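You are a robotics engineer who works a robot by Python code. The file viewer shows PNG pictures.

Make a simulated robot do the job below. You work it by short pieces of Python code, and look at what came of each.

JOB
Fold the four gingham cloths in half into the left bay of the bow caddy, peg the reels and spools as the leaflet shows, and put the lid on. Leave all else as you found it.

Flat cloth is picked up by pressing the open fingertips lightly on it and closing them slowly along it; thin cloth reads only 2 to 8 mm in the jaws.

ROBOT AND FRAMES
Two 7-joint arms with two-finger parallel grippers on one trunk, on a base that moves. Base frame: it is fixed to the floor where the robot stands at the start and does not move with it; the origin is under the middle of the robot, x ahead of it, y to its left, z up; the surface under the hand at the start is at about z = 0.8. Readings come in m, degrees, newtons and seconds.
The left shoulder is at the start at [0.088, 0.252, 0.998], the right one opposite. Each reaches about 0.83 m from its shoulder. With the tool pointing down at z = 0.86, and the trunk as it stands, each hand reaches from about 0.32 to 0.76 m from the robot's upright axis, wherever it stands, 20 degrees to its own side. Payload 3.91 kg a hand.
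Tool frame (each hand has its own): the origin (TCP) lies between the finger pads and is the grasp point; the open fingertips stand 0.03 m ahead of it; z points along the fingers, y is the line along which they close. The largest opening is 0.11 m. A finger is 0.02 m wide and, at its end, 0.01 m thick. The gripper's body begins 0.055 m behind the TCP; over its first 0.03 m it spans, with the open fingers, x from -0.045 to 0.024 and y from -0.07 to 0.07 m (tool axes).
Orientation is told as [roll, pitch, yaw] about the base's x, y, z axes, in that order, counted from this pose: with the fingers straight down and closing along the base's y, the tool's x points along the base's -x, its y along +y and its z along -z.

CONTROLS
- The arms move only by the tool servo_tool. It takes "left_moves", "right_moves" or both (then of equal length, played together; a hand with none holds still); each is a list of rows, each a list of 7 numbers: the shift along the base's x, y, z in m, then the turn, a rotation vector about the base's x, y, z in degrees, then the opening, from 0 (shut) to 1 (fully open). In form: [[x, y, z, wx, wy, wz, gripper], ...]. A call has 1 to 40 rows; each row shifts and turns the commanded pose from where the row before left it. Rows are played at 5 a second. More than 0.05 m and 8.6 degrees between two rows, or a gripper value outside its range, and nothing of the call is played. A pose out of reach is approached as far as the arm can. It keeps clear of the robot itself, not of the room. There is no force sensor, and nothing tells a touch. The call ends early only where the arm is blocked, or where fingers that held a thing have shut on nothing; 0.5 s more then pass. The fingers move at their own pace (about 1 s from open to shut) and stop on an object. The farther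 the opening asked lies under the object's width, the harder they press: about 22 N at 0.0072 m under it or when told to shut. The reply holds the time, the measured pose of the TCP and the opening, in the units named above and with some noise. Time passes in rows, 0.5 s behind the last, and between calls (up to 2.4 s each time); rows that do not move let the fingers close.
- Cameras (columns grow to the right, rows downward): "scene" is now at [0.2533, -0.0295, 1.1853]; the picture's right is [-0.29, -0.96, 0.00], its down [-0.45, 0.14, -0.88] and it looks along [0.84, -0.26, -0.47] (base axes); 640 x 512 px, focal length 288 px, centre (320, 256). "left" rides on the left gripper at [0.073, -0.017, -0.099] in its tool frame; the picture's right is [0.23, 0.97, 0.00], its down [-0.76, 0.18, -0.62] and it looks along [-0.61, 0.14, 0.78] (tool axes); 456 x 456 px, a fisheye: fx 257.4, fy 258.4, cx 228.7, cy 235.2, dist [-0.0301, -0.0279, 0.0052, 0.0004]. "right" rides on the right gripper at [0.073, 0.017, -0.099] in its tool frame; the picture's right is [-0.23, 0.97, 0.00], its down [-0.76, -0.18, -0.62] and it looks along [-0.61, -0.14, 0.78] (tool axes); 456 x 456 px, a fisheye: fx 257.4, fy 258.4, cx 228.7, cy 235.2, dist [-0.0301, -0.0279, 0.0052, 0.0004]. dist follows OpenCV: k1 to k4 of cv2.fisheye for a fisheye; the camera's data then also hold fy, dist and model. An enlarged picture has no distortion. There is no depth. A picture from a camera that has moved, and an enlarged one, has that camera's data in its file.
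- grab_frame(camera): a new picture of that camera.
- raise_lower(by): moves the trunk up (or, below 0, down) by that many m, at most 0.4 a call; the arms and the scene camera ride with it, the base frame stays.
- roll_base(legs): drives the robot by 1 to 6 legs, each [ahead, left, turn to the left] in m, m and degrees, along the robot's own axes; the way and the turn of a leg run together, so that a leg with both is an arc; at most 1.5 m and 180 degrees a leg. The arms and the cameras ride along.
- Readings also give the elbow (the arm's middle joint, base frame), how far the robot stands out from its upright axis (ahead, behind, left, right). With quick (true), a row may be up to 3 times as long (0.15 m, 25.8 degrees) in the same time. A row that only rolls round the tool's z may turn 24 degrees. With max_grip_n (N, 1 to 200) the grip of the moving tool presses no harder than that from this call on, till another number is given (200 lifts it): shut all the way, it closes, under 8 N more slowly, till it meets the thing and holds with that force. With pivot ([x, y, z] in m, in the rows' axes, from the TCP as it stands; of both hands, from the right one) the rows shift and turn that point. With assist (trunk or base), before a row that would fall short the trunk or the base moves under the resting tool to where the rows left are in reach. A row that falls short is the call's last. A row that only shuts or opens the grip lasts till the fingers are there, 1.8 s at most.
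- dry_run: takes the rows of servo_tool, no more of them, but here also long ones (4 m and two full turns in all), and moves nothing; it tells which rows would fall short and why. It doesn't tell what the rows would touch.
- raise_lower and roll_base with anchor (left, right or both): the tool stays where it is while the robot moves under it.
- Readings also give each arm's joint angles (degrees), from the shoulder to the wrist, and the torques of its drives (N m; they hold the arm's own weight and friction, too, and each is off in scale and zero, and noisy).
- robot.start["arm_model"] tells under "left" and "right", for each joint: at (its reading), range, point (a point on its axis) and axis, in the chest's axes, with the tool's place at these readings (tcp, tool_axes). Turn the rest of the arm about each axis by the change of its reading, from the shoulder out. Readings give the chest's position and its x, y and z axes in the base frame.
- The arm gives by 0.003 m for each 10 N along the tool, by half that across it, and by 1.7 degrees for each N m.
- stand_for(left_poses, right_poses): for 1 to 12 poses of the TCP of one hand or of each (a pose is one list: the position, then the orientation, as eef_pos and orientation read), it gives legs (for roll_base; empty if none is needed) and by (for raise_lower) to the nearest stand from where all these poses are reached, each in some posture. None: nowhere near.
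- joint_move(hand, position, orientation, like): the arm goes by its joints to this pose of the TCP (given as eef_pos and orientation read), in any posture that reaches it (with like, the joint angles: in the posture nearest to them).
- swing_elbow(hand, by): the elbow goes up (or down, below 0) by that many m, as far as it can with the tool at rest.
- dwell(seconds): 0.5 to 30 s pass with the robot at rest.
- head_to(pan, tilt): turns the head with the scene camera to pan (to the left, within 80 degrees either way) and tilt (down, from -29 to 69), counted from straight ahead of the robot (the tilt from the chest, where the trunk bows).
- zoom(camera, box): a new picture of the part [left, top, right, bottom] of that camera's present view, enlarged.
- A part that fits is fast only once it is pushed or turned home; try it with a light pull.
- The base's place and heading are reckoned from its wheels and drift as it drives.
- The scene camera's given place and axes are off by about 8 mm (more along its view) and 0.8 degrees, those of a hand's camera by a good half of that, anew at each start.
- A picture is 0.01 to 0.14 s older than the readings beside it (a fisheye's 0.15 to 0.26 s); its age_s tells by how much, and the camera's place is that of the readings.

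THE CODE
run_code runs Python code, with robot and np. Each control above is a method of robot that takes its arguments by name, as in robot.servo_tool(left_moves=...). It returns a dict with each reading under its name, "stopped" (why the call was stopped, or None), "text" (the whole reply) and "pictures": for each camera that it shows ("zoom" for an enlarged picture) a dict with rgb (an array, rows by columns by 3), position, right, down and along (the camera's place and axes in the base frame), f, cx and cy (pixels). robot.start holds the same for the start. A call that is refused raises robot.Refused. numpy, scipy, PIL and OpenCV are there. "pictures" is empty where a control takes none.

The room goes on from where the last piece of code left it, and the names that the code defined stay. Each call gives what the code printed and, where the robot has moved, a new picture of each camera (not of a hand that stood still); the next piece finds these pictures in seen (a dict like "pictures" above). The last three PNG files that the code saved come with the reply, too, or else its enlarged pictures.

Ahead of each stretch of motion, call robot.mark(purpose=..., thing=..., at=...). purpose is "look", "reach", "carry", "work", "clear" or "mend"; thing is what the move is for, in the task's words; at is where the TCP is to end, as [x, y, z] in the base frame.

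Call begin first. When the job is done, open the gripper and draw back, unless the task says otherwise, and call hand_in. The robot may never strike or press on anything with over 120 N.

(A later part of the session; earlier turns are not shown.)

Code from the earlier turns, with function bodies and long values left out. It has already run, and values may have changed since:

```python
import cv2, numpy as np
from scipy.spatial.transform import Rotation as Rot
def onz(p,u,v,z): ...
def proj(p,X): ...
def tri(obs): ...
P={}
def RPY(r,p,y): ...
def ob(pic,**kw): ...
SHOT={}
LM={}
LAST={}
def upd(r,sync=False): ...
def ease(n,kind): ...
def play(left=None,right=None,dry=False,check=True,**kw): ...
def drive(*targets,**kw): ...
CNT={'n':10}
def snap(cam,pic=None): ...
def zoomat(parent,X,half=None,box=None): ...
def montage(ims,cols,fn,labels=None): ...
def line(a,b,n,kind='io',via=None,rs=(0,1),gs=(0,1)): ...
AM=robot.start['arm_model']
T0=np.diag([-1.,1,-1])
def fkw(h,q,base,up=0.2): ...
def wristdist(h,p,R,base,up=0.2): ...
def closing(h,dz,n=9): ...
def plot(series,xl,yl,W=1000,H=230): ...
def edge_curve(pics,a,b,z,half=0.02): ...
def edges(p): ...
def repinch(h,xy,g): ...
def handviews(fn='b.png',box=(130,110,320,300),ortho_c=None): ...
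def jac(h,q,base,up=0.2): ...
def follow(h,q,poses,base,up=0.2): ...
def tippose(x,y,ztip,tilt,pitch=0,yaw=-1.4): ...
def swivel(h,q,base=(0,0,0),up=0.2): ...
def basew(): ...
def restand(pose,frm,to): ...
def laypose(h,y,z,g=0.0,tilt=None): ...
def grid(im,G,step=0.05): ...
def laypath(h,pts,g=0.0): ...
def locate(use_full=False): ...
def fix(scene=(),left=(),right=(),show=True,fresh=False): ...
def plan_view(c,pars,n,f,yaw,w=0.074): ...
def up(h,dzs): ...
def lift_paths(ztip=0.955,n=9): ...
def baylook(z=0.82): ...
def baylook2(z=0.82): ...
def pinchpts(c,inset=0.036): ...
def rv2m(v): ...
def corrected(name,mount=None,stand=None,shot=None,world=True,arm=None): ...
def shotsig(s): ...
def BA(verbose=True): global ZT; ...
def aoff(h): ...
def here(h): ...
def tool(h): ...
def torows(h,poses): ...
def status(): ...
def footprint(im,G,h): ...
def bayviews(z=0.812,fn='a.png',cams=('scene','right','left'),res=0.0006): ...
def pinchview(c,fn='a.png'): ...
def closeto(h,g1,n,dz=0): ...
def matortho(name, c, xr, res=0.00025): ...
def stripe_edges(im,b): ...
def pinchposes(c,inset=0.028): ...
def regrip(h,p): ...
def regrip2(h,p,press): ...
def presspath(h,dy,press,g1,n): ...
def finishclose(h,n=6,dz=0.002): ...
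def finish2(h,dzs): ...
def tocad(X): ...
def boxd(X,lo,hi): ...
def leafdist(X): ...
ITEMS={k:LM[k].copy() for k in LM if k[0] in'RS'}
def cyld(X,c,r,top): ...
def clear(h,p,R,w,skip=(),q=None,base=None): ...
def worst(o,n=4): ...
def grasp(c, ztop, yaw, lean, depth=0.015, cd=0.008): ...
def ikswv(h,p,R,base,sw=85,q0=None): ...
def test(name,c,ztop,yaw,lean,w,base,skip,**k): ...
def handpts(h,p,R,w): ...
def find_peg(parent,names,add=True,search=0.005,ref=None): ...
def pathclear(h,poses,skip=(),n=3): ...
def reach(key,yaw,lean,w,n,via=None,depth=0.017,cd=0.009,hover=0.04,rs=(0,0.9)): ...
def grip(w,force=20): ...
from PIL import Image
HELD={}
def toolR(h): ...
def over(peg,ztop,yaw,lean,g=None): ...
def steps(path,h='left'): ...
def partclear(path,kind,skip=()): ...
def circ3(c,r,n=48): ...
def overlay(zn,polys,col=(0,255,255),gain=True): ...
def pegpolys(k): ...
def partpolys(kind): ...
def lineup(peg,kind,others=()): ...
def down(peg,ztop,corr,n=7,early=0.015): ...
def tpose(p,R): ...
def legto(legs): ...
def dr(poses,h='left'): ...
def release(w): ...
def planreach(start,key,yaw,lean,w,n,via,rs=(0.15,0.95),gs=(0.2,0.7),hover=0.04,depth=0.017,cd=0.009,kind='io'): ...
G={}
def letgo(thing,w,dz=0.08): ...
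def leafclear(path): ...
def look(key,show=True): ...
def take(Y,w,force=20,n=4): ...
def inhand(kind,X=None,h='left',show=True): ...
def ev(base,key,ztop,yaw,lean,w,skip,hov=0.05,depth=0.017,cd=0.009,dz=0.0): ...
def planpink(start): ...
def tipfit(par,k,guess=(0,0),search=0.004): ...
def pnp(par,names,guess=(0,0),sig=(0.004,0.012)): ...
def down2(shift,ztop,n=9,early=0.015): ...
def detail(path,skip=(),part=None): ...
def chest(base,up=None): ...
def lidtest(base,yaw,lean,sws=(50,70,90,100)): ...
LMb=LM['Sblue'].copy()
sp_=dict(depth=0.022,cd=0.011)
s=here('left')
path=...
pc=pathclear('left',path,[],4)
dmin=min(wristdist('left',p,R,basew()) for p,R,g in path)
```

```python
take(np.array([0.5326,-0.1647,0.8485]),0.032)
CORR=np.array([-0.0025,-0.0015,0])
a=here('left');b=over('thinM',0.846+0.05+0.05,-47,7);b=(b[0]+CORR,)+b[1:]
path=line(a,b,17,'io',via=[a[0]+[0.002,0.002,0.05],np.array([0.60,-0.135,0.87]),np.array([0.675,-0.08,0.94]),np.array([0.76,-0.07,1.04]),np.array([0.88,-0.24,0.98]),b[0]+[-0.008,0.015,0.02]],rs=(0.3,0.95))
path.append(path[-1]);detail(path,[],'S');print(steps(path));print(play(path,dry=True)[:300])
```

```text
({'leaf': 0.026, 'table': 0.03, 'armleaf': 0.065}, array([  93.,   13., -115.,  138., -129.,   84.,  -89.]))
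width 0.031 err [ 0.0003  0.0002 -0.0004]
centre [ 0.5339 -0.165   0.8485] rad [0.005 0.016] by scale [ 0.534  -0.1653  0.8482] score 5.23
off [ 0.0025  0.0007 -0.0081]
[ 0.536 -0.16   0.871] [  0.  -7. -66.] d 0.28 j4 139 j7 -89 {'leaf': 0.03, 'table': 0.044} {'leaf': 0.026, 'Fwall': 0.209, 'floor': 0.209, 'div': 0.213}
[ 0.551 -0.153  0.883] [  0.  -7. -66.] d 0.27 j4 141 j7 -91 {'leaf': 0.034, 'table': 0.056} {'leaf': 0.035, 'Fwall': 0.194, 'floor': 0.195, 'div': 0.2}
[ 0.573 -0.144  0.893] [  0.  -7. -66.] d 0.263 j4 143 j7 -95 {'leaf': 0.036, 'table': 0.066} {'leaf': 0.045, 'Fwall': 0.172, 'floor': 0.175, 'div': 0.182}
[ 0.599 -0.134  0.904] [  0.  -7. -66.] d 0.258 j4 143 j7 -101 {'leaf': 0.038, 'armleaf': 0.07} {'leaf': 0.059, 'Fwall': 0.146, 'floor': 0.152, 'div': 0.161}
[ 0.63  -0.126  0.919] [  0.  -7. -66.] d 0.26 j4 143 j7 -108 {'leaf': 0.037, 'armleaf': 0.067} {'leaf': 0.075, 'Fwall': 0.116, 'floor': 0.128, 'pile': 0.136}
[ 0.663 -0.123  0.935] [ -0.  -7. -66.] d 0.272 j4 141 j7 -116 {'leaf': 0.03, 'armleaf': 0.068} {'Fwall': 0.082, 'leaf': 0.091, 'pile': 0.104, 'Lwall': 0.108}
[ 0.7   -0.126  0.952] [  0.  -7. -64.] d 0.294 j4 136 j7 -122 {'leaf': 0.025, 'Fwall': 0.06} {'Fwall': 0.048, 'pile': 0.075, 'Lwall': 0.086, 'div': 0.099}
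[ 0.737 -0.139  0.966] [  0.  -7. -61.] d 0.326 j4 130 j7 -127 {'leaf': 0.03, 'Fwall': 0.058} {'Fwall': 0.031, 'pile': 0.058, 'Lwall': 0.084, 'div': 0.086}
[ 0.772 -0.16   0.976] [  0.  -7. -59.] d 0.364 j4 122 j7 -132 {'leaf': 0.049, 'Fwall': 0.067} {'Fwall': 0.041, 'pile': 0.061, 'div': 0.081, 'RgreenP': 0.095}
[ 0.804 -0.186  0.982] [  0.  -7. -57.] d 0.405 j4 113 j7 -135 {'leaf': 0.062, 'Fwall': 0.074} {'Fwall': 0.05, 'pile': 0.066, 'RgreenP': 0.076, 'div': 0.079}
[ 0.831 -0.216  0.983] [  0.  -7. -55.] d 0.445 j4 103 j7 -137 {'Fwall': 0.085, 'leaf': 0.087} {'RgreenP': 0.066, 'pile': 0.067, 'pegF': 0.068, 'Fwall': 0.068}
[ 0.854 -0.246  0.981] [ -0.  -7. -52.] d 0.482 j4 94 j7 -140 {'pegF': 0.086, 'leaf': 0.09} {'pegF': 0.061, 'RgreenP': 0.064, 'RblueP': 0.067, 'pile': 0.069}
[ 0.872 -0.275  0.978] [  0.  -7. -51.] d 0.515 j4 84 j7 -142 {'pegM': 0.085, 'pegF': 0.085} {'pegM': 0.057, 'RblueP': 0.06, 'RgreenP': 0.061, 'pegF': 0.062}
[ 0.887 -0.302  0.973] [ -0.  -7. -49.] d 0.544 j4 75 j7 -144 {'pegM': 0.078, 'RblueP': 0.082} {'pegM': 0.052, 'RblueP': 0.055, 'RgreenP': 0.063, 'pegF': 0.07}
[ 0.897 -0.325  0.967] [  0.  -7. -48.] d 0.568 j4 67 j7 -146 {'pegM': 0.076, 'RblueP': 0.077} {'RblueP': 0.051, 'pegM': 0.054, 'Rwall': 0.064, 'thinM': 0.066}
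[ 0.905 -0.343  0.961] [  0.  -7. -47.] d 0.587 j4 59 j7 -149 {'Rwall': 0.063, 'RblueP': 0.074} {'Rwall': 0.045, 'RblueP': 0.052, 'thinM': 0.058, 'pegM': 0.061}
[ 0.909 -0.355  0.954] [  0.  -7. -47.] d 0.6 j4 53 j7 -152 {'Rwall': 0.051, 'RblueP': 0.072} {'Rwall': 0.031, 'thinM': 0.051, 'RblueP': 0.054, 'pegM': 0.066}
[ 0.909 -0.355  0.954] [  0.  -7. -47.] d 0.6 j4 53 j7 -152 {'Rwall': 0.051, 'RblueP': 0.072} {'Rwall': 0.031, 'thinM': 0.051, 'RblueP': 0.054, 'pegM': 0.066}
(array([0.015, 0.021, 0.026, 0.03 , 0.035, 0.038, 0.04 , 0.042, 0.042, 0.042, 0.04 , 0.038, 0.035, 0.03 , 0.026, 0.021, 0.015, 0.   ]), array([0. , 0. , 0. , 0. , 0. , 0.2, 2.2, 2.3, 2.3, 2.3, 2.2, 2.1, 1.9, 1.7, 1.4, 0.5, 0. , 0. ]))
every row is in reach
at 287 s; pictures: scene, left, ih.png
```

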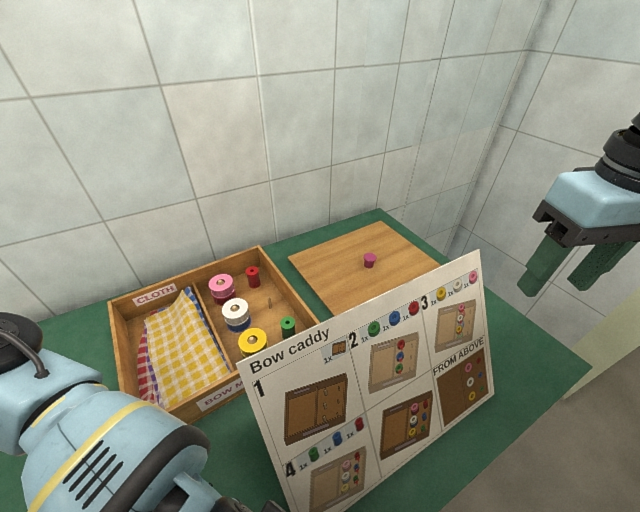

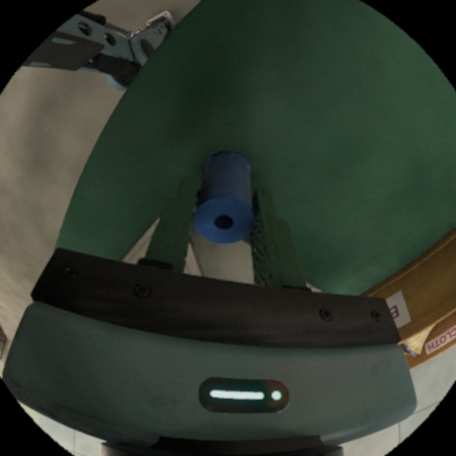

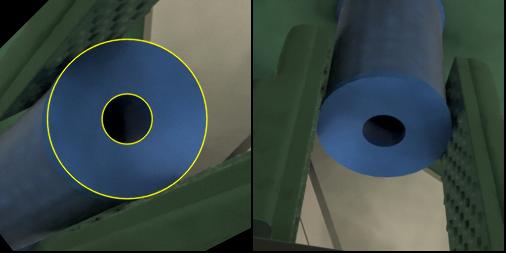

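```python
from scipy.interpolate import CubicSpline
def through(a,b,n,pts,kind='io',rs=(0,1),gs=(0,1)):
    C=np.array([a[0]]+list(pts)+[b[0]],float);u=np.r_[0,np.cumsum(np.linalg.norm(np.diff(C,axis=0),axis=1))];B=CubicSpline(u/u[-1],C,bc_type='natural')(np.linspace(0,1,400))
    S=np.r_[0,np.cumsum(np.linalg.norm(np.diff(B,axis=0),axis=1))];S/=S[-1];dR=(b[1]*a[1].inv()).as_rotvec();out=[]
    for s in ease(n,kind):
        v=np.clip((s-rs[0])/(rs[1]-rs[0]),0,1);g=np.clip((s-gs[0])/(gs[1]-gs[0]),0,1)
        out.append((np.array([np.interp(s,S,B[:,j]) for j in range(3)]),Rot.from_rotvec(dR*v)*a[1],a[2]+(b[2]-a[2])*g))
    return out
path=through(a,b,17,[(0.539,-0.16,0.873),(0.58,-0.143,0.888),(0.625,-0.125,0.902),(0.67,-0.11,0.924),(0.715,-0.107,0.95),(0.765,-0.128,0.971),(0.825,-0.19,0.981),(0.883,-0.29,0.974)],rs=(0.35,0.95))
path.append(path[-1]);pc=pathclear('left',path,[],4);dmin=min(wristdist('left',p,R,basew()) for p,R,g in path);pp=partclear(path,'S');print(pc,pp,dmin,steps(path)[0].max())
assert dmin>0.261 and leafclear(path)[0]>0.028 and min(pp.values())>0.02
robot.mark(purpose='carry',thing='blue spool',at=[float(x) for x in over('thinM',0.856,-47,7)[0]])
r=play(path);upd(robot.dwell(seconds=0.5));status()
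par,sp=lineup('thinM','S',['thinB'])
T=pnp(par,['thinM','pegM','pegB','pegF'],(-0.002,-0.002))
top=tool('left')+toolR('left').apply(HELD['off'])
print('top',T(top),'bottom',T(top-[0,0,0.05]),'peg',LM['thinM'],'tcp shift',T(tool('left'))-tool('left'))
```

```text
({'leaf': 0.03, 'table': 0.044, 'Fwall': 0.051, 'Rwall': 0.051}, array([ 109.,    4., -102.,   53.,  -86.,   74., -152.])) {'leaf': 0.026, 'Fwall': 0.028, 'Rwall': 0.031, 'RblueP': 0.048} 0.2640969064457654 0.044
left w [ 0.9094 -0.3553  0.9536] ori [-0.1, -7.0, -47.1] err [ 0.      0.0001 -0.0001] wid 0.031 elbow [ 0.7816 -0.0582  1.1879] 
   q [108.4, 3.6, -100.8, 51.8, -87.2, 74.5, -152.4] tq [23.26, -0.86, 8.72, 0.16, 0.22, -0.38, 0.07]
right w [ 0.5131 -0.5423  1.1649] ori [0.2, 0.1, -26.1] err [-0.0001 -0.0003 -0.0001] wid 0.0542 elbow [ 0.2439 -0.679   1.2829] 
   q [145.5, 68.6, -100.4, 125.7, 114.4, -101.0, 58.2] tq [12.39, -6.13, 9.45, -4.35, -0.01, -0.05, 0.16]
t 291.9 base [  0.337  -0.108 -26.096] chest z 1.2069
centre [ 0.9122 -0.3574  0.9459] rad [0.005  0.0159] by scale [ 0.9126 -0.3578  0.9453] score 4.98
off [ 0.003   0.0007 -0.0087]
slip [ 0.0005 -0.     -0.0007]
thinM [-0.0028 -0.0016] 11.9 | pegM [-0.0029 -0.0013] 8.9 | pegB [-0.0029 -0.0013] 14.0 | pegF [ 0.0013 -0.0034] 8.8 | 
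cam shift [0.0037 0.0002 0.0056] turn [ 0.49  0.98 -0.12] resid mm [1.5 1.1 0.6 1.4]
top [ 0.9146 -0.3569  0.9493] bottom [ 0.9137 -0.3564  0.8993] peg [ 0.9147 -0.3558  0.8453] tcp shift [0.0021 0.0008 0.004 ]
at 292 s; pictures: scene, left, lu.png, m.png
```

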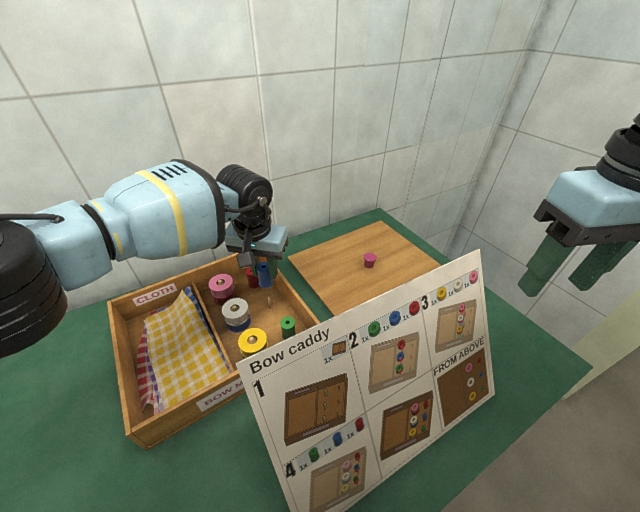

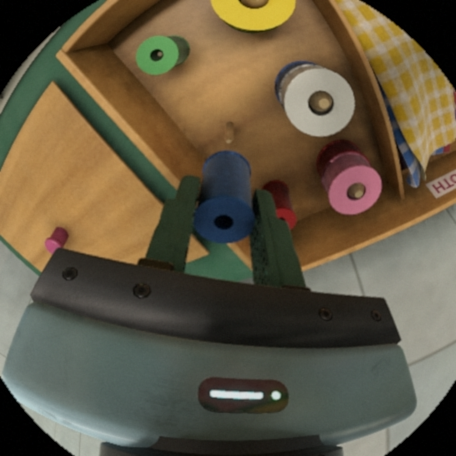

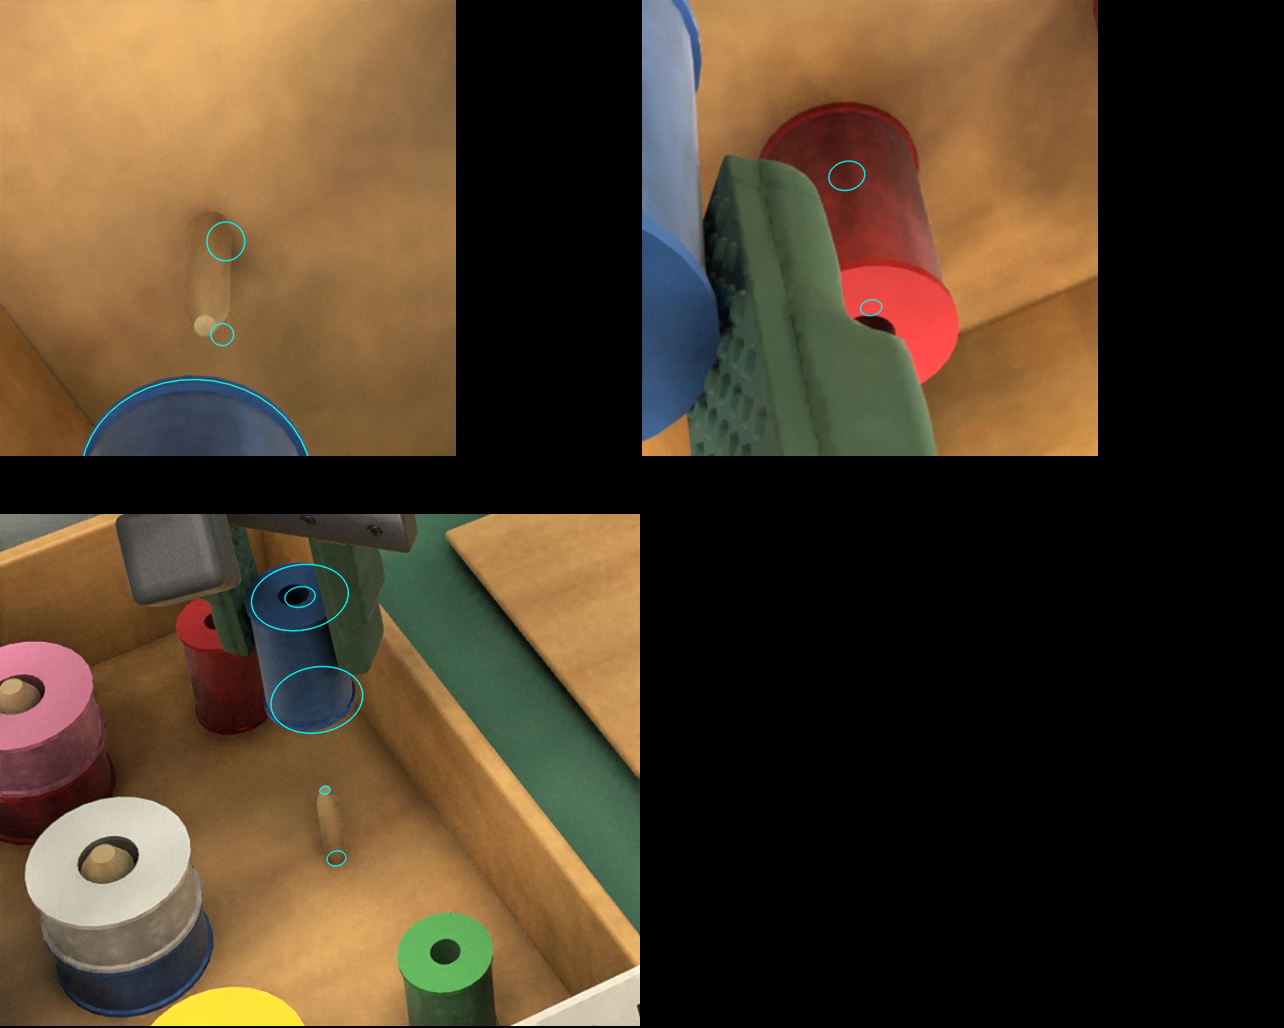

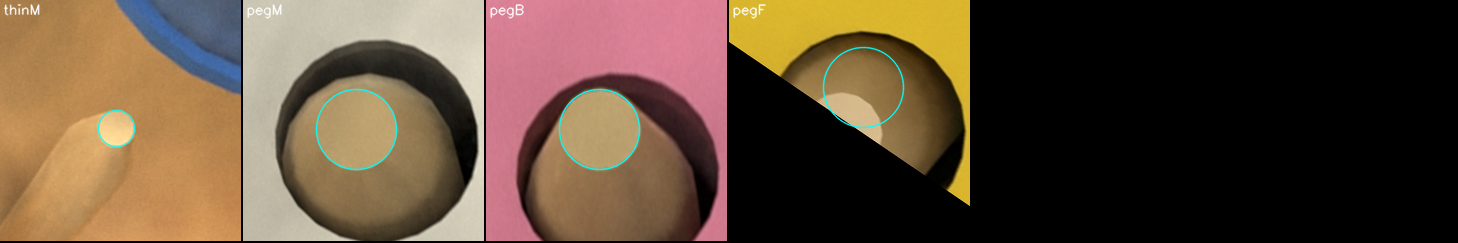

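```python
T=pnp(par,['thinM','pegM','pegB','thinF'],(-0.0028,-0.0015))
top=tool('left')+toolR('left').apply(HELD['off'])
print('top',T(top),'bottom',T(top-[0,0,0.05]),'peg',LM['thinM'],'tcp shift',T(tool('left'))-tool('left'))
def setshot(par,T):
    c0=np.array(corrected(par)['position']);t=T(c0)-c0;M=np.stack([T(c0+e)-T(c0) for e in np.eye(3)],1);SHOT[par]=np.r_[t,Rot.from_matrix(M).as_rotvec()]
setshot(par,T)
LID={'FL':np.array([1.053,-0.484,0.806]),'NL':np.array([0.7456,-0.469,0.806]),'FR':np.array([1.038,-0.844,0.806]),'NR':np.array([0.728,-0.829,0.806])}
LZ={}
for k in('NL','FL'): LZ['l'+k]=zoomat(par,LID[k],half=38)
LZ['lK']=zoomat(par,LM['knob']-[0,0,0.015],half=38)
for k in('FL','FR'): LZ['s'+k]=zoomat(sp,LID[k],half=48)
LZ['sK']=zoomat(sp,LM['knob']-[0,0,0.015],half=48)
def lidpoly(z): return [np.array([np.r_[LID[k][:2],z] for k in('FL','FR','NR','NL','FL')])]
montage([overlay(z,[]) for z in LZ.values()],3,'lid.png',list(LZ))
```

```text
thinM [-0.0027 -0.0015] 12.0 | pegM [-0.003  -0.0013] 9.1 | pegB [-0.0029 -0.0013] 14.6 | thinF [-0.0033 -0.0013] 18.6 | 
cam shift [ 0.0027  0.0005 -0.0005] turn [ 0.21 -0.1   0.06] resid mm [0.2 0.1 0.  0.1]
top [ 0.9156 -0.3568  0.9447] bottom [ 0.9157 -0.3566  0.8947] peg [ 0.9147 -0.3558  0.8453] tcp shift [ 0.0029  0.0009 -0.0006]
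at 292 s; pictures: m.png, lid.png
```

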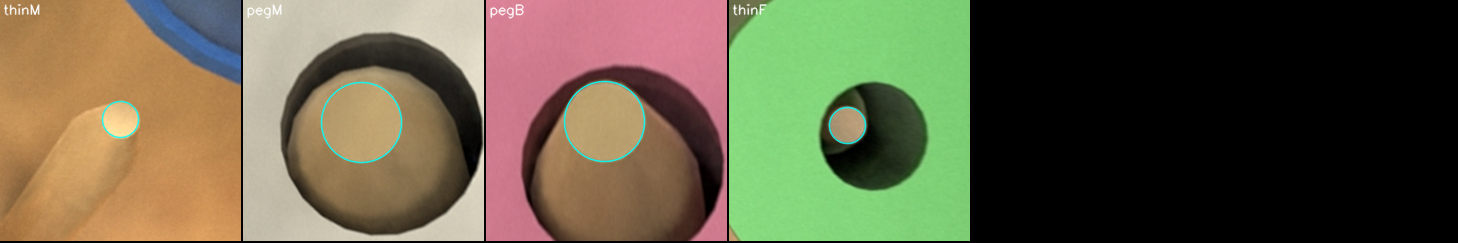

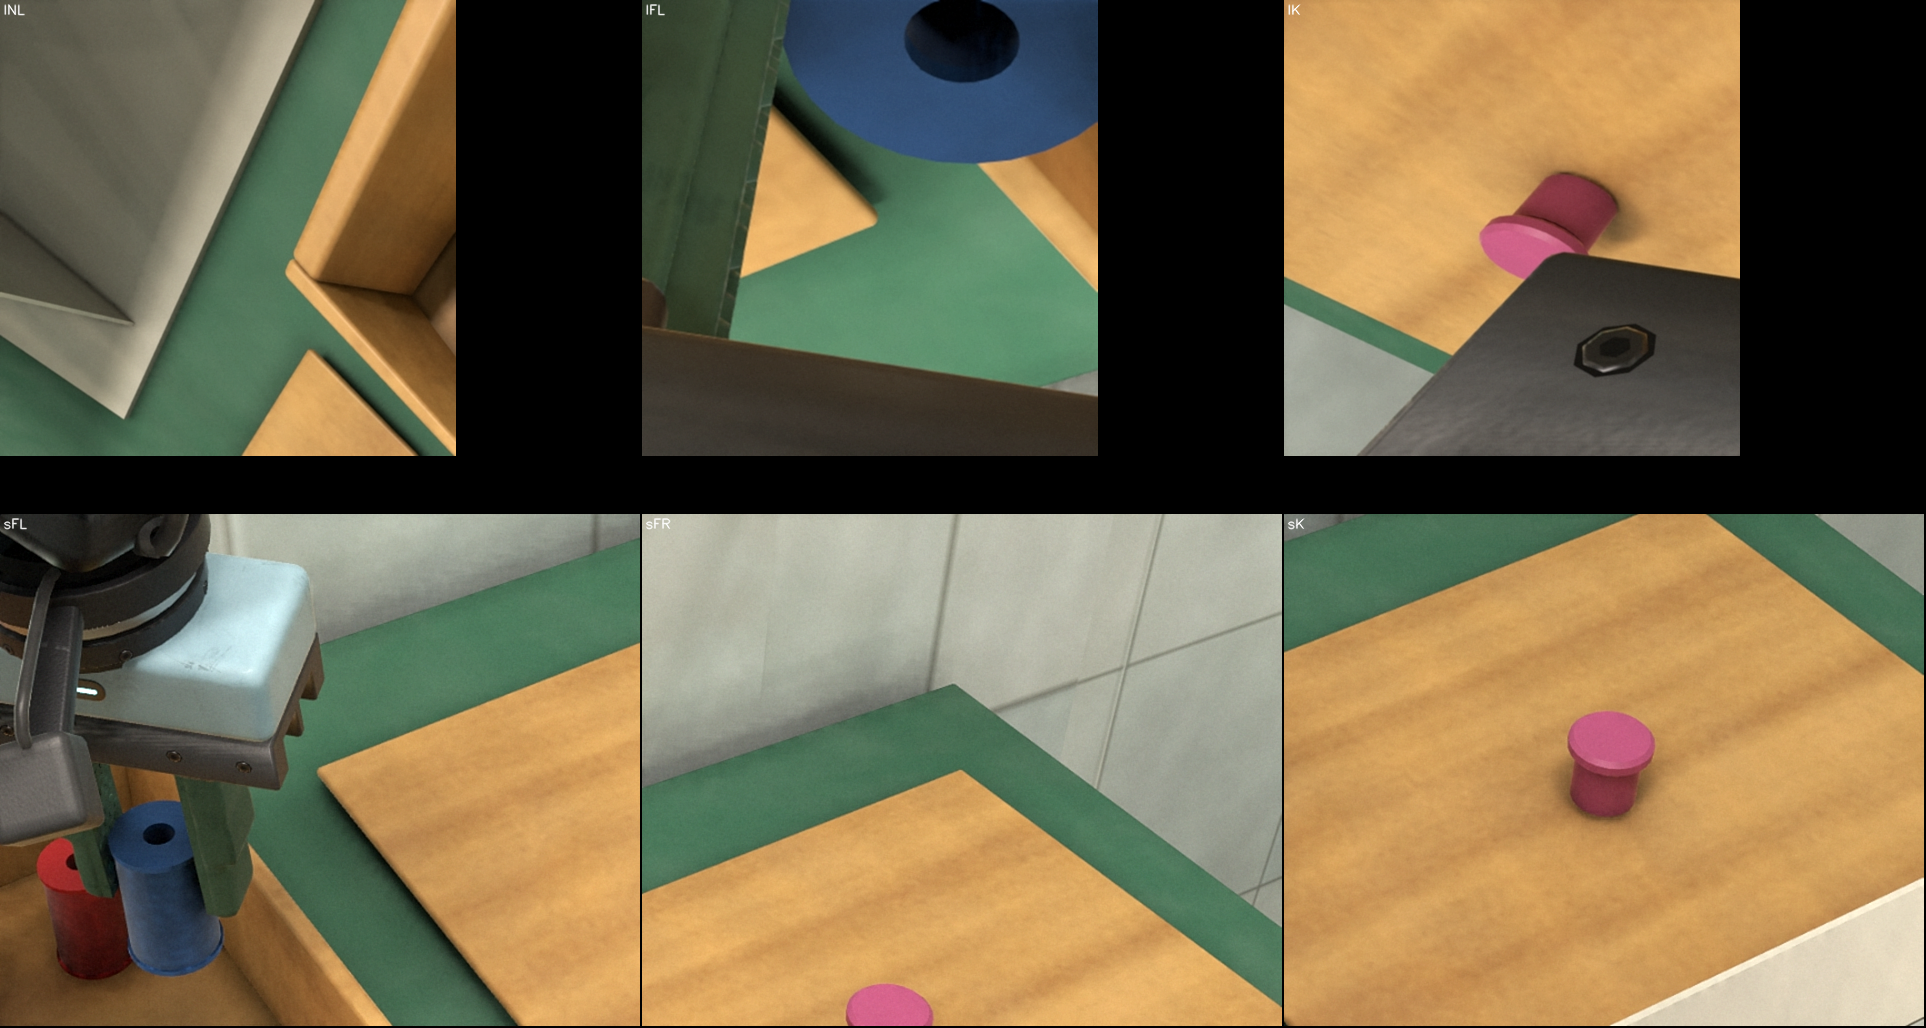

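```python
path=down2((-0.0006,0.0005),0.8557);print(np.round(path[-1][0],4));print(pathclear('left',path,['thinM'],3))
r=play(path);status()
print('FL',tri([(corrected(LZ['lFL']),880-642,220),(corrected(LZ['sFL']),316,769-514)]))
```

```text
[ 0.9087 -0.3548  0.864 ]
({'Rwall': 0.017, 'floor': 0.028, 'RblueP': 0.028}, array([ 100.,    1., -104.,   45.,  -90.,   67., -155.]))
left w [ 0.9094 -0.3548  0.8645] ori [-0.2, -7.0, -47.0] err [0.0006 0.0001 0.0005] wid 0.031 elbow [ 0.7667 -0.0733  1.137 ] 
   q [99.7, 0.2, -103.0, 43.7, -90.2, 67.5, -155.7] tq [22.25, -0.79, 6.54, 0.03, 0.17, -0.34, 0.07]
right w [ 0.5131 -0.5423  1.165 ] ori [0.2, 0.1, -26.0] err [-0.0001 -0.0003  0.    ] wid 0.0542 elbow [ 0.2439 -0.679   1.2829] 
   q [145.5, 68.6, -100.4, 125.7, 114.4, -101.0, 58.2] tq [12.19, -6.64, 9.36, -4.5, -0.06, 0.01, 0.12]
t 293.9 base [  0.337  -0.108 -26.096] chest z 1.2069
FL (array([ 1.0543, -0.4831,  0.8053]), [0.0004, 0.0004])
at 294 s; pictures: scene, left
```

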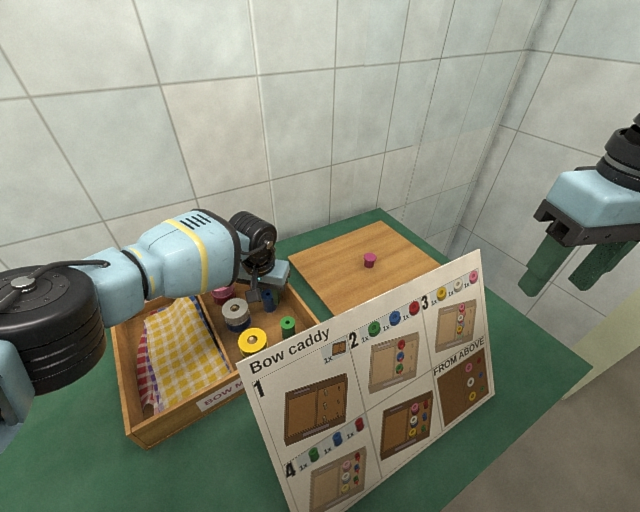

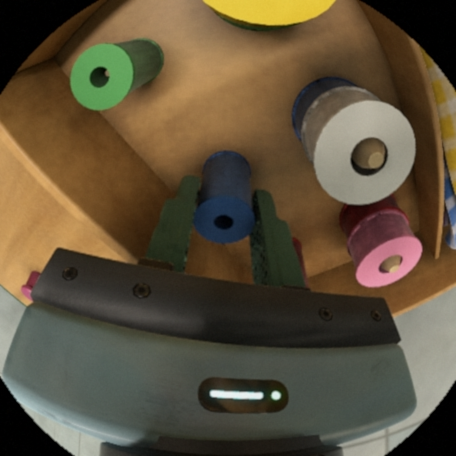

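```python
ITEMS['SblueP']=np.r_[LM['thinM'][:2],0.856]
L_=(0.368,-0.285,0.0)
def camat(h,p,R):
    A=R.as_matrix()@T0;sy=-1 if h=='left' else 1;q=dict(P[par] if h=='left' else seen.get('right',P[par]))
    q.update(position=p+A@[0.073,sy*0.017,-0.099],right=A@[-sy*0.23,0.97,0],down=A@[-0.76,-sy*0.18,-0.62],along=A@[-0.61,-sy*0.14,0.78]);return q
tg=np.array([[0.765,-0.043,0.877],[0.765,-0.043,0.91],[1.075,-0.049,0.877],[1.075,-0.049,0.91],[0.76,-0.25,0.89],[0.92,-0.046,0.89]])
def vis(uv):
    u,v=uv.T;m=np.minimum(250+0.13*(u-30)-v,235-np.hypot(u-228,v-235));m=np.minimum(m,np.minimum(np.minimum(u,456-u),v))
    return np.minimum(m,np.where((u>120)&(u<330),165-v,999))
from scipy.optimize import differential_evolution
rg=np.array(AM['left']['range']);qn=np.array(LAST['left_joint angles'])
def cost(q):
    p,B,pts=fkw('left',q,L_);R=Rot.from_matrix(B@T0.T);c=camat('left',p,R);m=vis(proj(c,tg))
    X,rad,_=handpts('left',p,R,0.041);lo=np.array([0.74,-0.6,0.7]);hi=np.array([1.1,-0.03,0.97]);dl=(np.linalg.norm(np.maximum(0,np.maximum(lo-X,X-hi)),axis=1)-rad).min()
    return np.maximum(0,18-m).sum()*0.05+200*max(0,0.09-dl)+200*max(0,0.96-(X[:,2]-rad).min())+np.abs(q-qn).sum()*0.004+0.02*abs(swivel('left',q)[0]-90)+3*np.linalg.norm(c['position']-tg[5])
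o=differential_evolution(cost,[(a+8,b-8) for a,b in[(60,130),(0,100),(-130,-60),(30,135),(-150,-50),(20,110),(-172,-60)]],maxiter=120,popsize=12,seed=1,tol=1e-4)
p,B,pts=fkw('left',o.x,L_);R=Rot.from_matrix(B@T0.T);print(o.fun,np.round(o.x),p,R.as_euler('xyz',degrees=True),np.round(proj(camat('left',p,R),tg)),camat('left',p,R)['position'],pts[3])
PARK=restand((p,R,0.041/0.11),L_,basew());print(PARK[0],PARK[1].as_euler('xyz',degrees=True))
```

```text
1.5527117435158861 [ 117.   25.  -89.   71.  -70.  101. -158.] [ 0.9078 -0.1451  1.0974] [-12.2221   9.3433 -27.9946] [[311.  44.]
 [315.  37.]
 [337. 260.]
 [342. 272.]
 [154.  73.]
 [335. 158.]] [ 0.8606 -0.1151  1.2083] [0.7238 0.079  1.2428]
[ 0.8834 -0.2202  1.0974] [-12.2221   9.3433 -54.0907]
at 294 s; pictures: none, as the robot has not moved
```

```python
import itertools
out=[]
for x,y,z,yaw,lean,roll in itertools.product((0.74,0.80,0.86),(0.10,0.15),(0.99,1.03),(-20,-10,0),(15,25,35),(0,-15,-30)):
    p=np.array([x,y,z]);R=RPY(roll,-lean,yaw);m=vis(proj(camat('left',p,R),tg))
    if np.sort(m)[0]<5: continue
    q,e=ikswv('left',p,R,L_,90,q0=[100,40,-100,90,-100,70,-140]);out.append((round(float(m.min())),x,y,z,yaw,lean,roll,round(e,3),np.round(q)))
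print(len(out))
for o in sorted([o for o in out if o[7]<0.001 and o[8][6]>-166 and o[8][3]<136],key=lambda o:-o[0])[:14]: print(o)
```

```text
0
at 294 s; pictures: none, as the robot has not moved
```

```python
for x,y,z,yaw,lean,roll in[(0.74,0.12,1.0,-10,25,-15),(0.74,0.12,1.0,-10,25,15),(0.74,0.12,1.0,-10,25,0),(0.80,0.14,1.02,-10,15,-30),(0.70,0.14,1.0,-10,30,-30)]:
    p=np.array([x,y,z]);R=RPY(roll,-lean,yaw);c=camat('left',p,R);q,e=ikswv('left',p,R,L_,90,q0=[100,40,-100,90,-100,70,-140])
    print((x,y,z,yaw,lean,roll),np.round(c['position'],2),np.round(c['along'],2),np.round(proj(c,tg)).tolist(),np.round(q),round(e,3))
print(T0,P[par]['position'],camat('left',tool('left'),toolR('left'))['along'],seen['left']['along'])
```

```text
(0.74, 0.12, 1.0, -10, 25, -15) [0.63 0.15 1.06] [ 0.86 -0.22 -0.46] [[125.0, 113.0], [108.0, 132.0], [179.0, 247.0], [173.0, 261.0], [31.0, 123.0], [154.0, 206.0]] [ 127.  100. -112.  127.  -87.   60. -168.] 0.0
(0.74, 0.12, 1.0, -10, 25, 15) [0.63 0.1  1.05] [ 0.9   0.18 -0.39] [[34.0, 132.0], [23.0, 159.0], [106.0, 253.0], [106.0, 270.0], [-62.0, 179.0], [77.0, 221.0]] [ 159.   92. -147.  141. -125.   78. -133.] 0.0
(0.74, 0.12, 1.0, -10, 25, 0) [0.63 0.12 1.06] [ 0.89 -0.02 -0.45] [[80.0, 119.0], [65.0, 141.0], [143.0, 247.0], [139.0, 262.0], [-18.0, 146.0], [115.0, 210.0]] [ 129.   97. -114.  135. -108.   67. -149.] 0.0
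(0.8, 0.14, 1.02, -10, 15, -30) [0.71 0.19 1.09] [ 0.72 -0.4  -0.56] [[160.0, 81.0], [139.0, 89.0], [191.0, 252.0], [180.0, 264.0], [77.0, 91.0], [171.0, 188.0]] [  38.   60.    3.  102.  -86.  100. -172.] 0.009
(0.7, 0.14, 1.0, -10, 30, -30) [0.6  0.19 1.05] [ 0.84 -0.42 -0.34] [[171.0, 128.0], [154.0, 145.0], [220.0, 245.0], [212.0, 257.0], [91.0, 121.0], [197.0, 207.0]] [ 170.  122. -137.  127.  -85.   84. -172.] 0.037
[[-1.  0.  0.]
 [ 0.  1.  0.]
 [ 0.  0. -1.]] [ 0.8275 -0.3052  1.0431] [ 0.5782 -0.4187 -0.7003] [ 0.5768 -0.4162 -0.7029]
at 294 s; pictures: none, as the robot has not moved
```

```python
p=np.array([0.77,0.12,1.0]);R=RPY(-5,-31,-10);c=camat('left',p,R);print(np.round(proj(c,tg)).tolist(),ikswv('left',p,R,L_,90,q0=[100,40,-100,90,-100,70,-140]))
PARK=restand((p,R,0.041/0.11),L_,basew());print(PARK[0],PARK[1].as_euler('xyz',degrees=True))
rel=release(0.041);s=rel[0];lift=[(s[0]+[0,0,d],s[1],s[2]) for d in(0.011,0.03)]
path=rel+lift+through(lift[-1],PARK,15,[s[0]+[0,0.003,0.065],s[0]+[-0.002,0.04,0.108],np.array([0.895,-0.15,0.995])],kind='out',rs=(0.15,0.95))
print(np.round([x[0] for x in path],3));print(steps(path));pc=pathclear('left',path,['SblueP','thinM'],5);print(pc,leafclear(path));print(play(path,dry=True)[:200])
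```

```text
[[85.0, 83.0], [67.0, 105.0], [155.0, 220.0], [150.0, 236.0], [-10.0, 116.0], [125.0, 180.0]] (array([ 137.7642,   96.9125, -123.9916,  129.8444, -105.1309,   57.346 , -154.5703]), np.float64(6.5875385118975116e-12))
[0.8762 0.0784 1.    ] [ -5.     -31.     -36.0961]
[[ 0.909 -0.355  0.864]
 [ 0.909 -0.355  0.875]
 [ 0.909 -0.355  0.894]
 [ 0.909 -0.349  0.937]
 [ 0.907 -0.319  0.969]
 [ 0.905 -0.281  0.988]
 [ 0.902 -0.24   0.996]
 [ 0.899 -0.199  0.997]
 [ 0.896 -0.16   0.995]
 [ 0.893 -0.123  0.994]
 [ 0.89  -0.089  0.994]
 [ 0.887 -0.056  0.994]
 [ 0.885 -0.026  0.995]
 [ 0.883  0.001  0.996]
 [ 0.881  0.025  0.997]
 [ 0.879  0.046  0.998]
 [ 0.877  0.064  0.999]
 [ 0.876  0.078  1.   ]]
(array([0.   , 0.011, 0.019, 0.044, 0.043, 0.043, 0.042, 0.041, 0.039, 0.037, 0.035, 0.033, 0.03 , 0.027, 0.024, 0.021, 0.018, 0.015]), array([0. , 0. , 0. , 0. , 0.9, 2.9, 2.8, 2.7, 2.6, 2.5, 2.3, 2.2, 2. , 1.8, 1.6, 1.4, 0.5, 0. ]))
({'Rwall': 0.01, 'RblueP': 0.022, 'floor': 0.028, 'table': 0.037, 'pegM': 0.041}, array([ 118.,   96., -106.,  130., -105.,   55., -154.])) (np.float64(0.123), np.float64(0.1))
every row is in reach
at 294 s; pictures: scene
```

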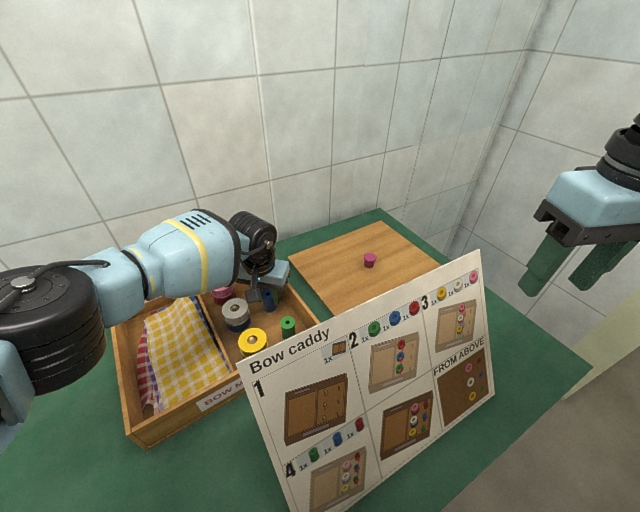

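```python
robot.mark(purpose='clear',thing='blue spool',at=[float(x) for x in PARK[0]])
r=play(path);status()
sp=snap('scene');z=zoomat(sp,None,box=[95,235,345,450]);Image.fromarray(P[z]['rgb']).resize((1280,int(1280*P[z]['rgb'].shape[0]/P[z]['rgb'].shape[1]))).save('cad.png')
```

```text
left w [0.8767 0.0791 0.9995] ori [-4.7, -30.8, -36.2] err [ 0.0004  0.0007 -0.0005] wid 0.0409 elbow [0.6327 0.3969 1.194 ] 
   q [115.9, 95.2, -104.0, 129.4, -104.9, 54.8, -153.3] tq [6.22, -2.15, 10.38, 1.44, 0.07, -0.59, -0.01]
right w [ 0.5129 -0.5422  1.165 ] ori [0.2, 0.1, -26.1] err [-0.0003 -0.0002  0.    ] wid 0.0542 elbow [ 0.2426 -0.6791  1.2839] 
   q [145.2, 68.6, -100.6, 125.7, 114.3, -100.8, 58.2] tq [12.68, -6.96, 9.31, -4.37, -0.03, -0.06, 0.18]
t 298.1 base [  0.337  -0.108 -26.196] chest z 1.2079
at 298 s; pictures: scene, left, cad.png
```

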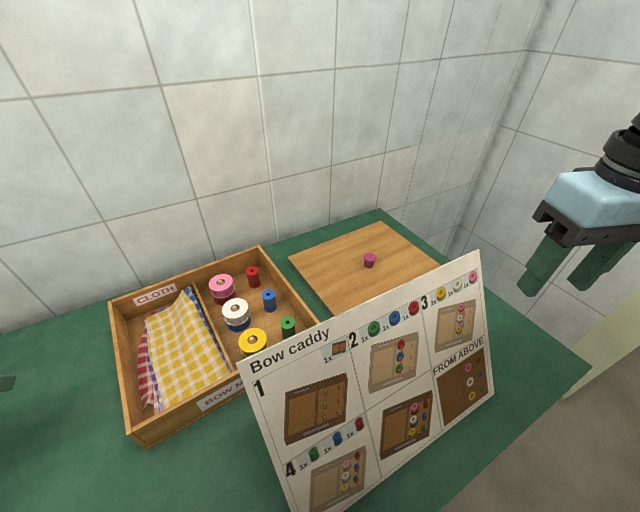

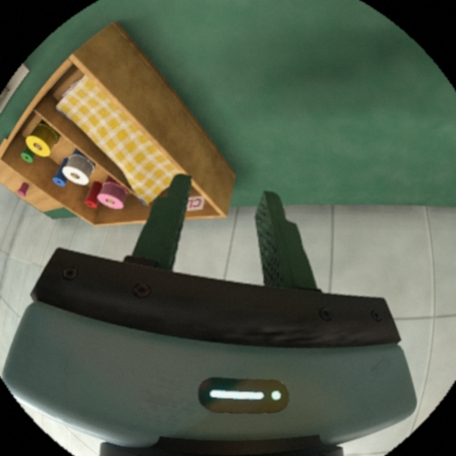

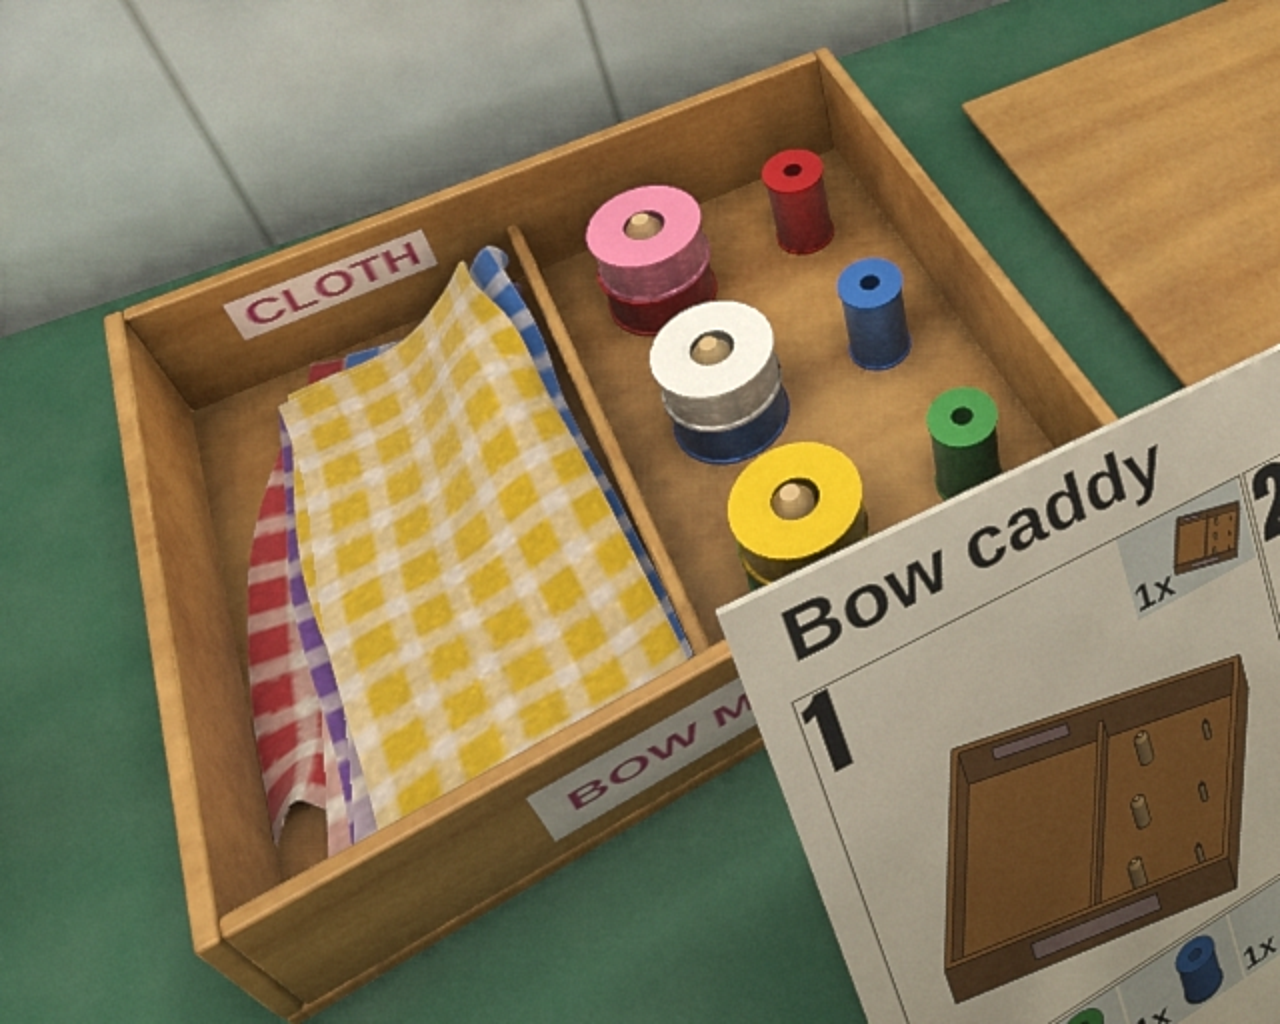

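```python
robot.mark(purpose='reach',thing='lid',at=[0.889,-0.653,0.842])
r=drive(L_);status()
```

```text
legs [[ 0.071 -0.166 26.196]] took 2.5 -> [0.3566, -0.2832, 0.7]
left w [0.7667 0.1241 0.9996] ori [-5.2, -31.1, -9.2] err [0. 0. 0.] wid 0.0409 elbow [0.4026 0.2979 1.194 ] 
   q [115.8, 95.5, -104.1, 129.5, -104.7, 54.2, -153.4] tq [6.63, -1.59, 9.98, 1.47, 0.09, -0.64, 0.07]
right w [ 0.7199 -0.5952  1.1647] ori [0.2, 0.1, 0.7] err [0. 0. 0.] wid 0.0542 elbow [ 0.5398 -0.837   1.284 ] 
   q [145.2, 68.6, -100.6, 125.7, 114.3, -100.8, 58.2] tq [12.8, -6.07, 9.53, -4.33, 0.03, -0.01, 0.13]
t 300.6 base [ 0.369 -0.286  0.704] chest z 1.2079
at 301 s; pictures: scene, right, left
```

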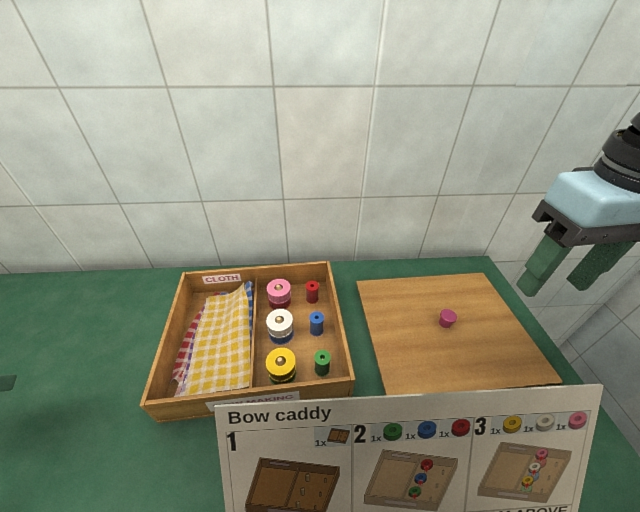

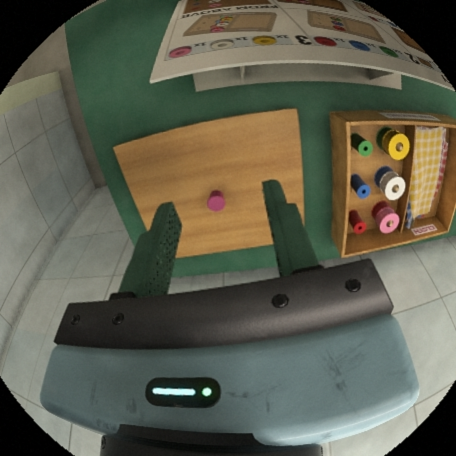

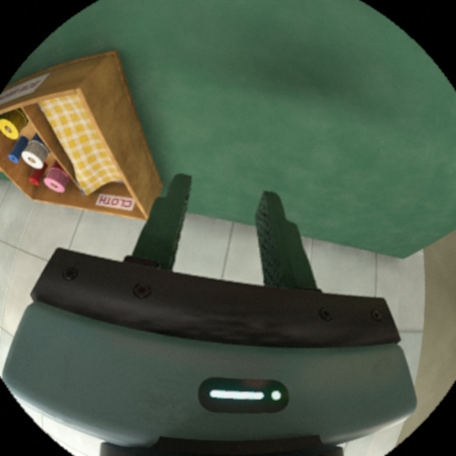

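```python
upd(robot.dwell(seconds=0.5))
sp=snap('scene');rp=snap('right');lp=snap('left')
CAD={'FL':LM['cFLt'].copy(),'BL':LM['cBLt'].copy(),'BR':LM['cBRt'].copy(),'FR':LM['cFRt'].copy()}
I=[]
for k in('pegF','pegM','pegB'):
    Y,im,sc=tipfit(sp,k,search=0.007);print(k,np.round(Y-LM[k],4),sc);I.append(im)
montage(I,3,'m.png')
CZs={k:zoomat(sp,X,half=48) for k,X in CAD.items()}
def cadpoly(z=0.877): return [np.array([np.r_[CAD[k][:2],z] for k in('FL','BL','BR','FR','FL')])]
montage([overlay(z,[]) for z in CZs.values()],2,'cad.png',list(CZs))
```

```text
pegF [-0.0007  0.0028  0.    ] 14.230516152872406
pegM [-0.0007  0.0034  0.    ] 14.924418841881442
pegB [-0.0006  0.0042  0.    ] 15.225296024167198
at 301 s; pictures: scene, m.png, cad.png
```

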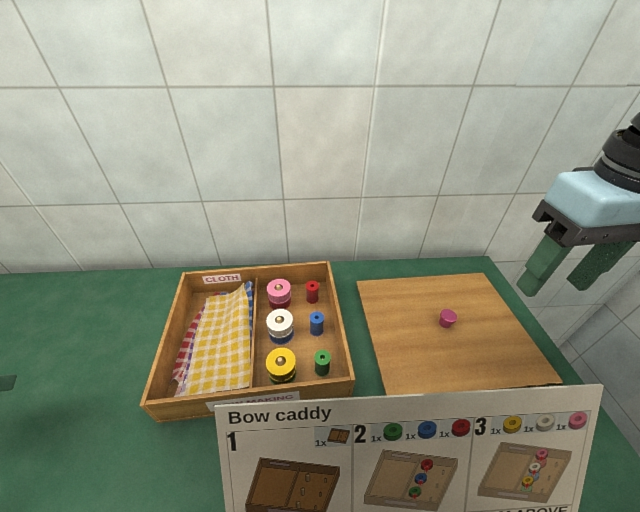

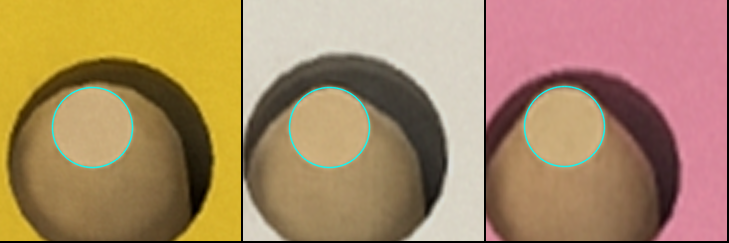

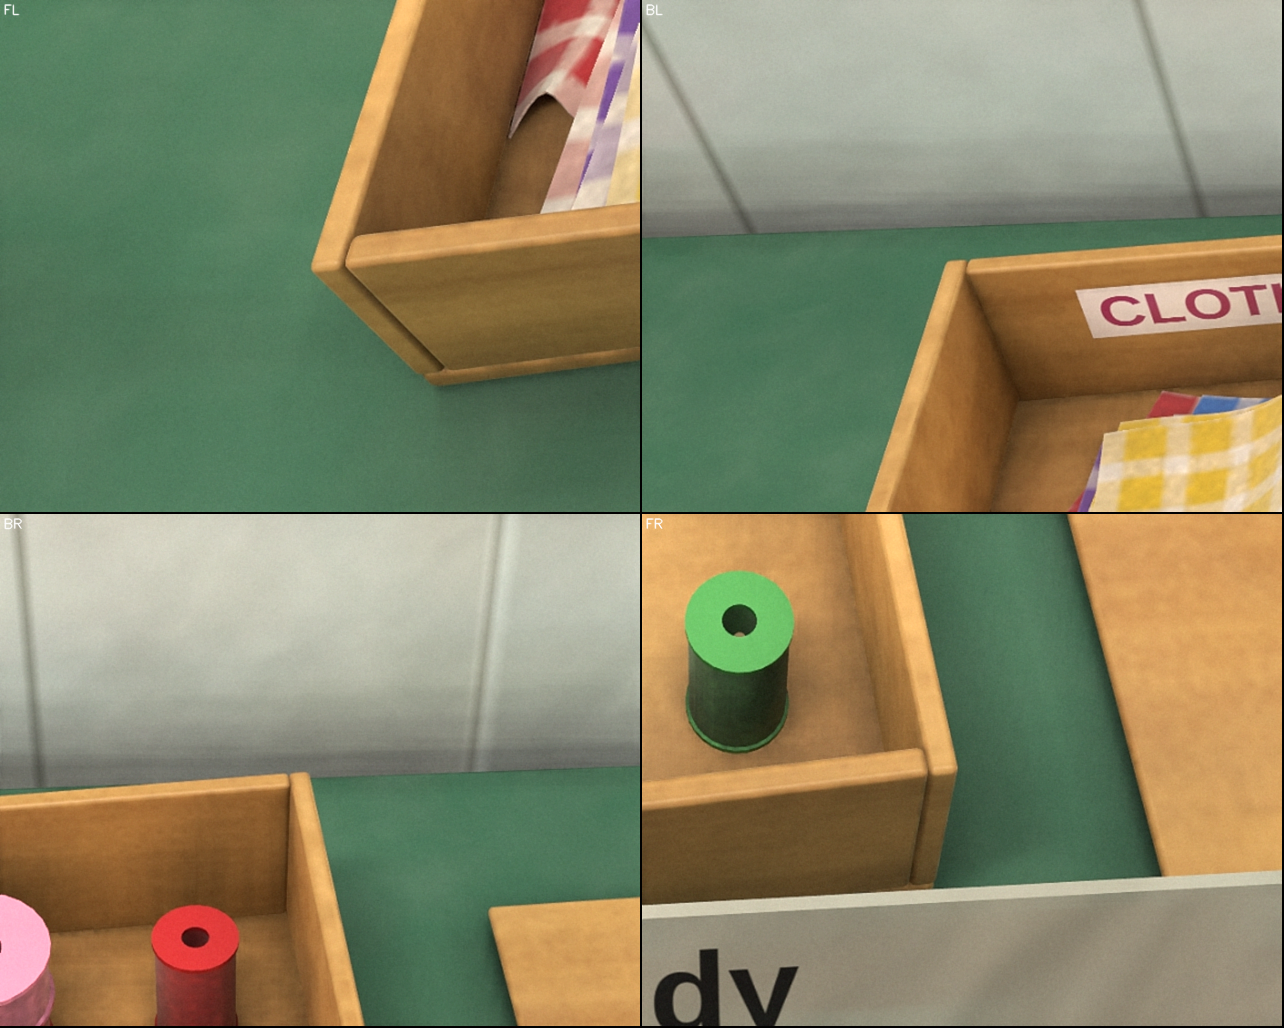

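```python
def tipob(par,names,guess=(0,0),search=0.007):
    I=[]
    for k in names:
        Y,im,sc=tipfit(par,k,guess,search);zn=f"z{CNT['n']}";ob(zn,**{k:proj(corrected(zn),Y)[0]});print(par,k,np.round(Y-LM[k],4),round(float(sc),1));I.append(im)
    return I
I=tipob(sp,['pegF','pegM','pegB'])
ob(CZs['FL'],cFLt=(312,269));ob(CZs['BL'],cBLt=(305,262));ob(CZs['BR'],cBRt=(308,259));ob(CZs['FR'],cFRt=(315,257))
locate()
for k,uv in(('FL',(312,269)),('BL',(305,262)),('BR',(308,259)),('FR',(315,257))): print(k,np.round(onz(corrected(CZs[k]),*uv,0.877),4),np.round(CAD[k],4))
I+=tipob(rp,['pegF','pegM','pegB']);montage(I,6,'m.png')
RZ={'c'+k:zoomat(rp,CAD[k],half=38) for k in('FR','BR')}
RZ.update({k:zoomat(rp,LID[k],half=38) for k in('NL','NR','FL')});RZ['K']=zoomat(rp,LM['knob']-[0,0,0.01],half=38)
montage([overlay(z,[]) for z in RZ.values()],3,'lid.png',list(RZ))
```

```text
590scene pegF [-0.0007  0.0028  0.    ] 14.2
590scene pegM [-0.0007  0.0035  0.    ] 14.9
590scene pegB [-0.0006  0.0042  0.    ] 15.1
stand 11 [0.0155 0.001 ] -0.4582117114762322 cost 2.3 base [ 0.37  -0.285  0.242] {}
FL [ 0.7659 -0.043   0.877 ] [ 0.7649 -0.0432  0.8788]
BL [ 1.0751 -0.0482  0.877 ] [ 1.0749 -0.049   0.8771]
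BR [ 1.068  -0.4078  0.877 ] [ 1.068  -0.4075  0.8773]
FR [ 0.7588 -0.4021  0.877 ] [ 0.7596 -0.4021  0.8763]
591right pegF [ 0.0007 -0.0001  0.    ] 15.0
591right pegM [0.0009 0.     0.    ] 14.1
591right pegB [0.0009 0.     0.    ] 11.7
at 301 s; pictures: m.png, lid.png
```

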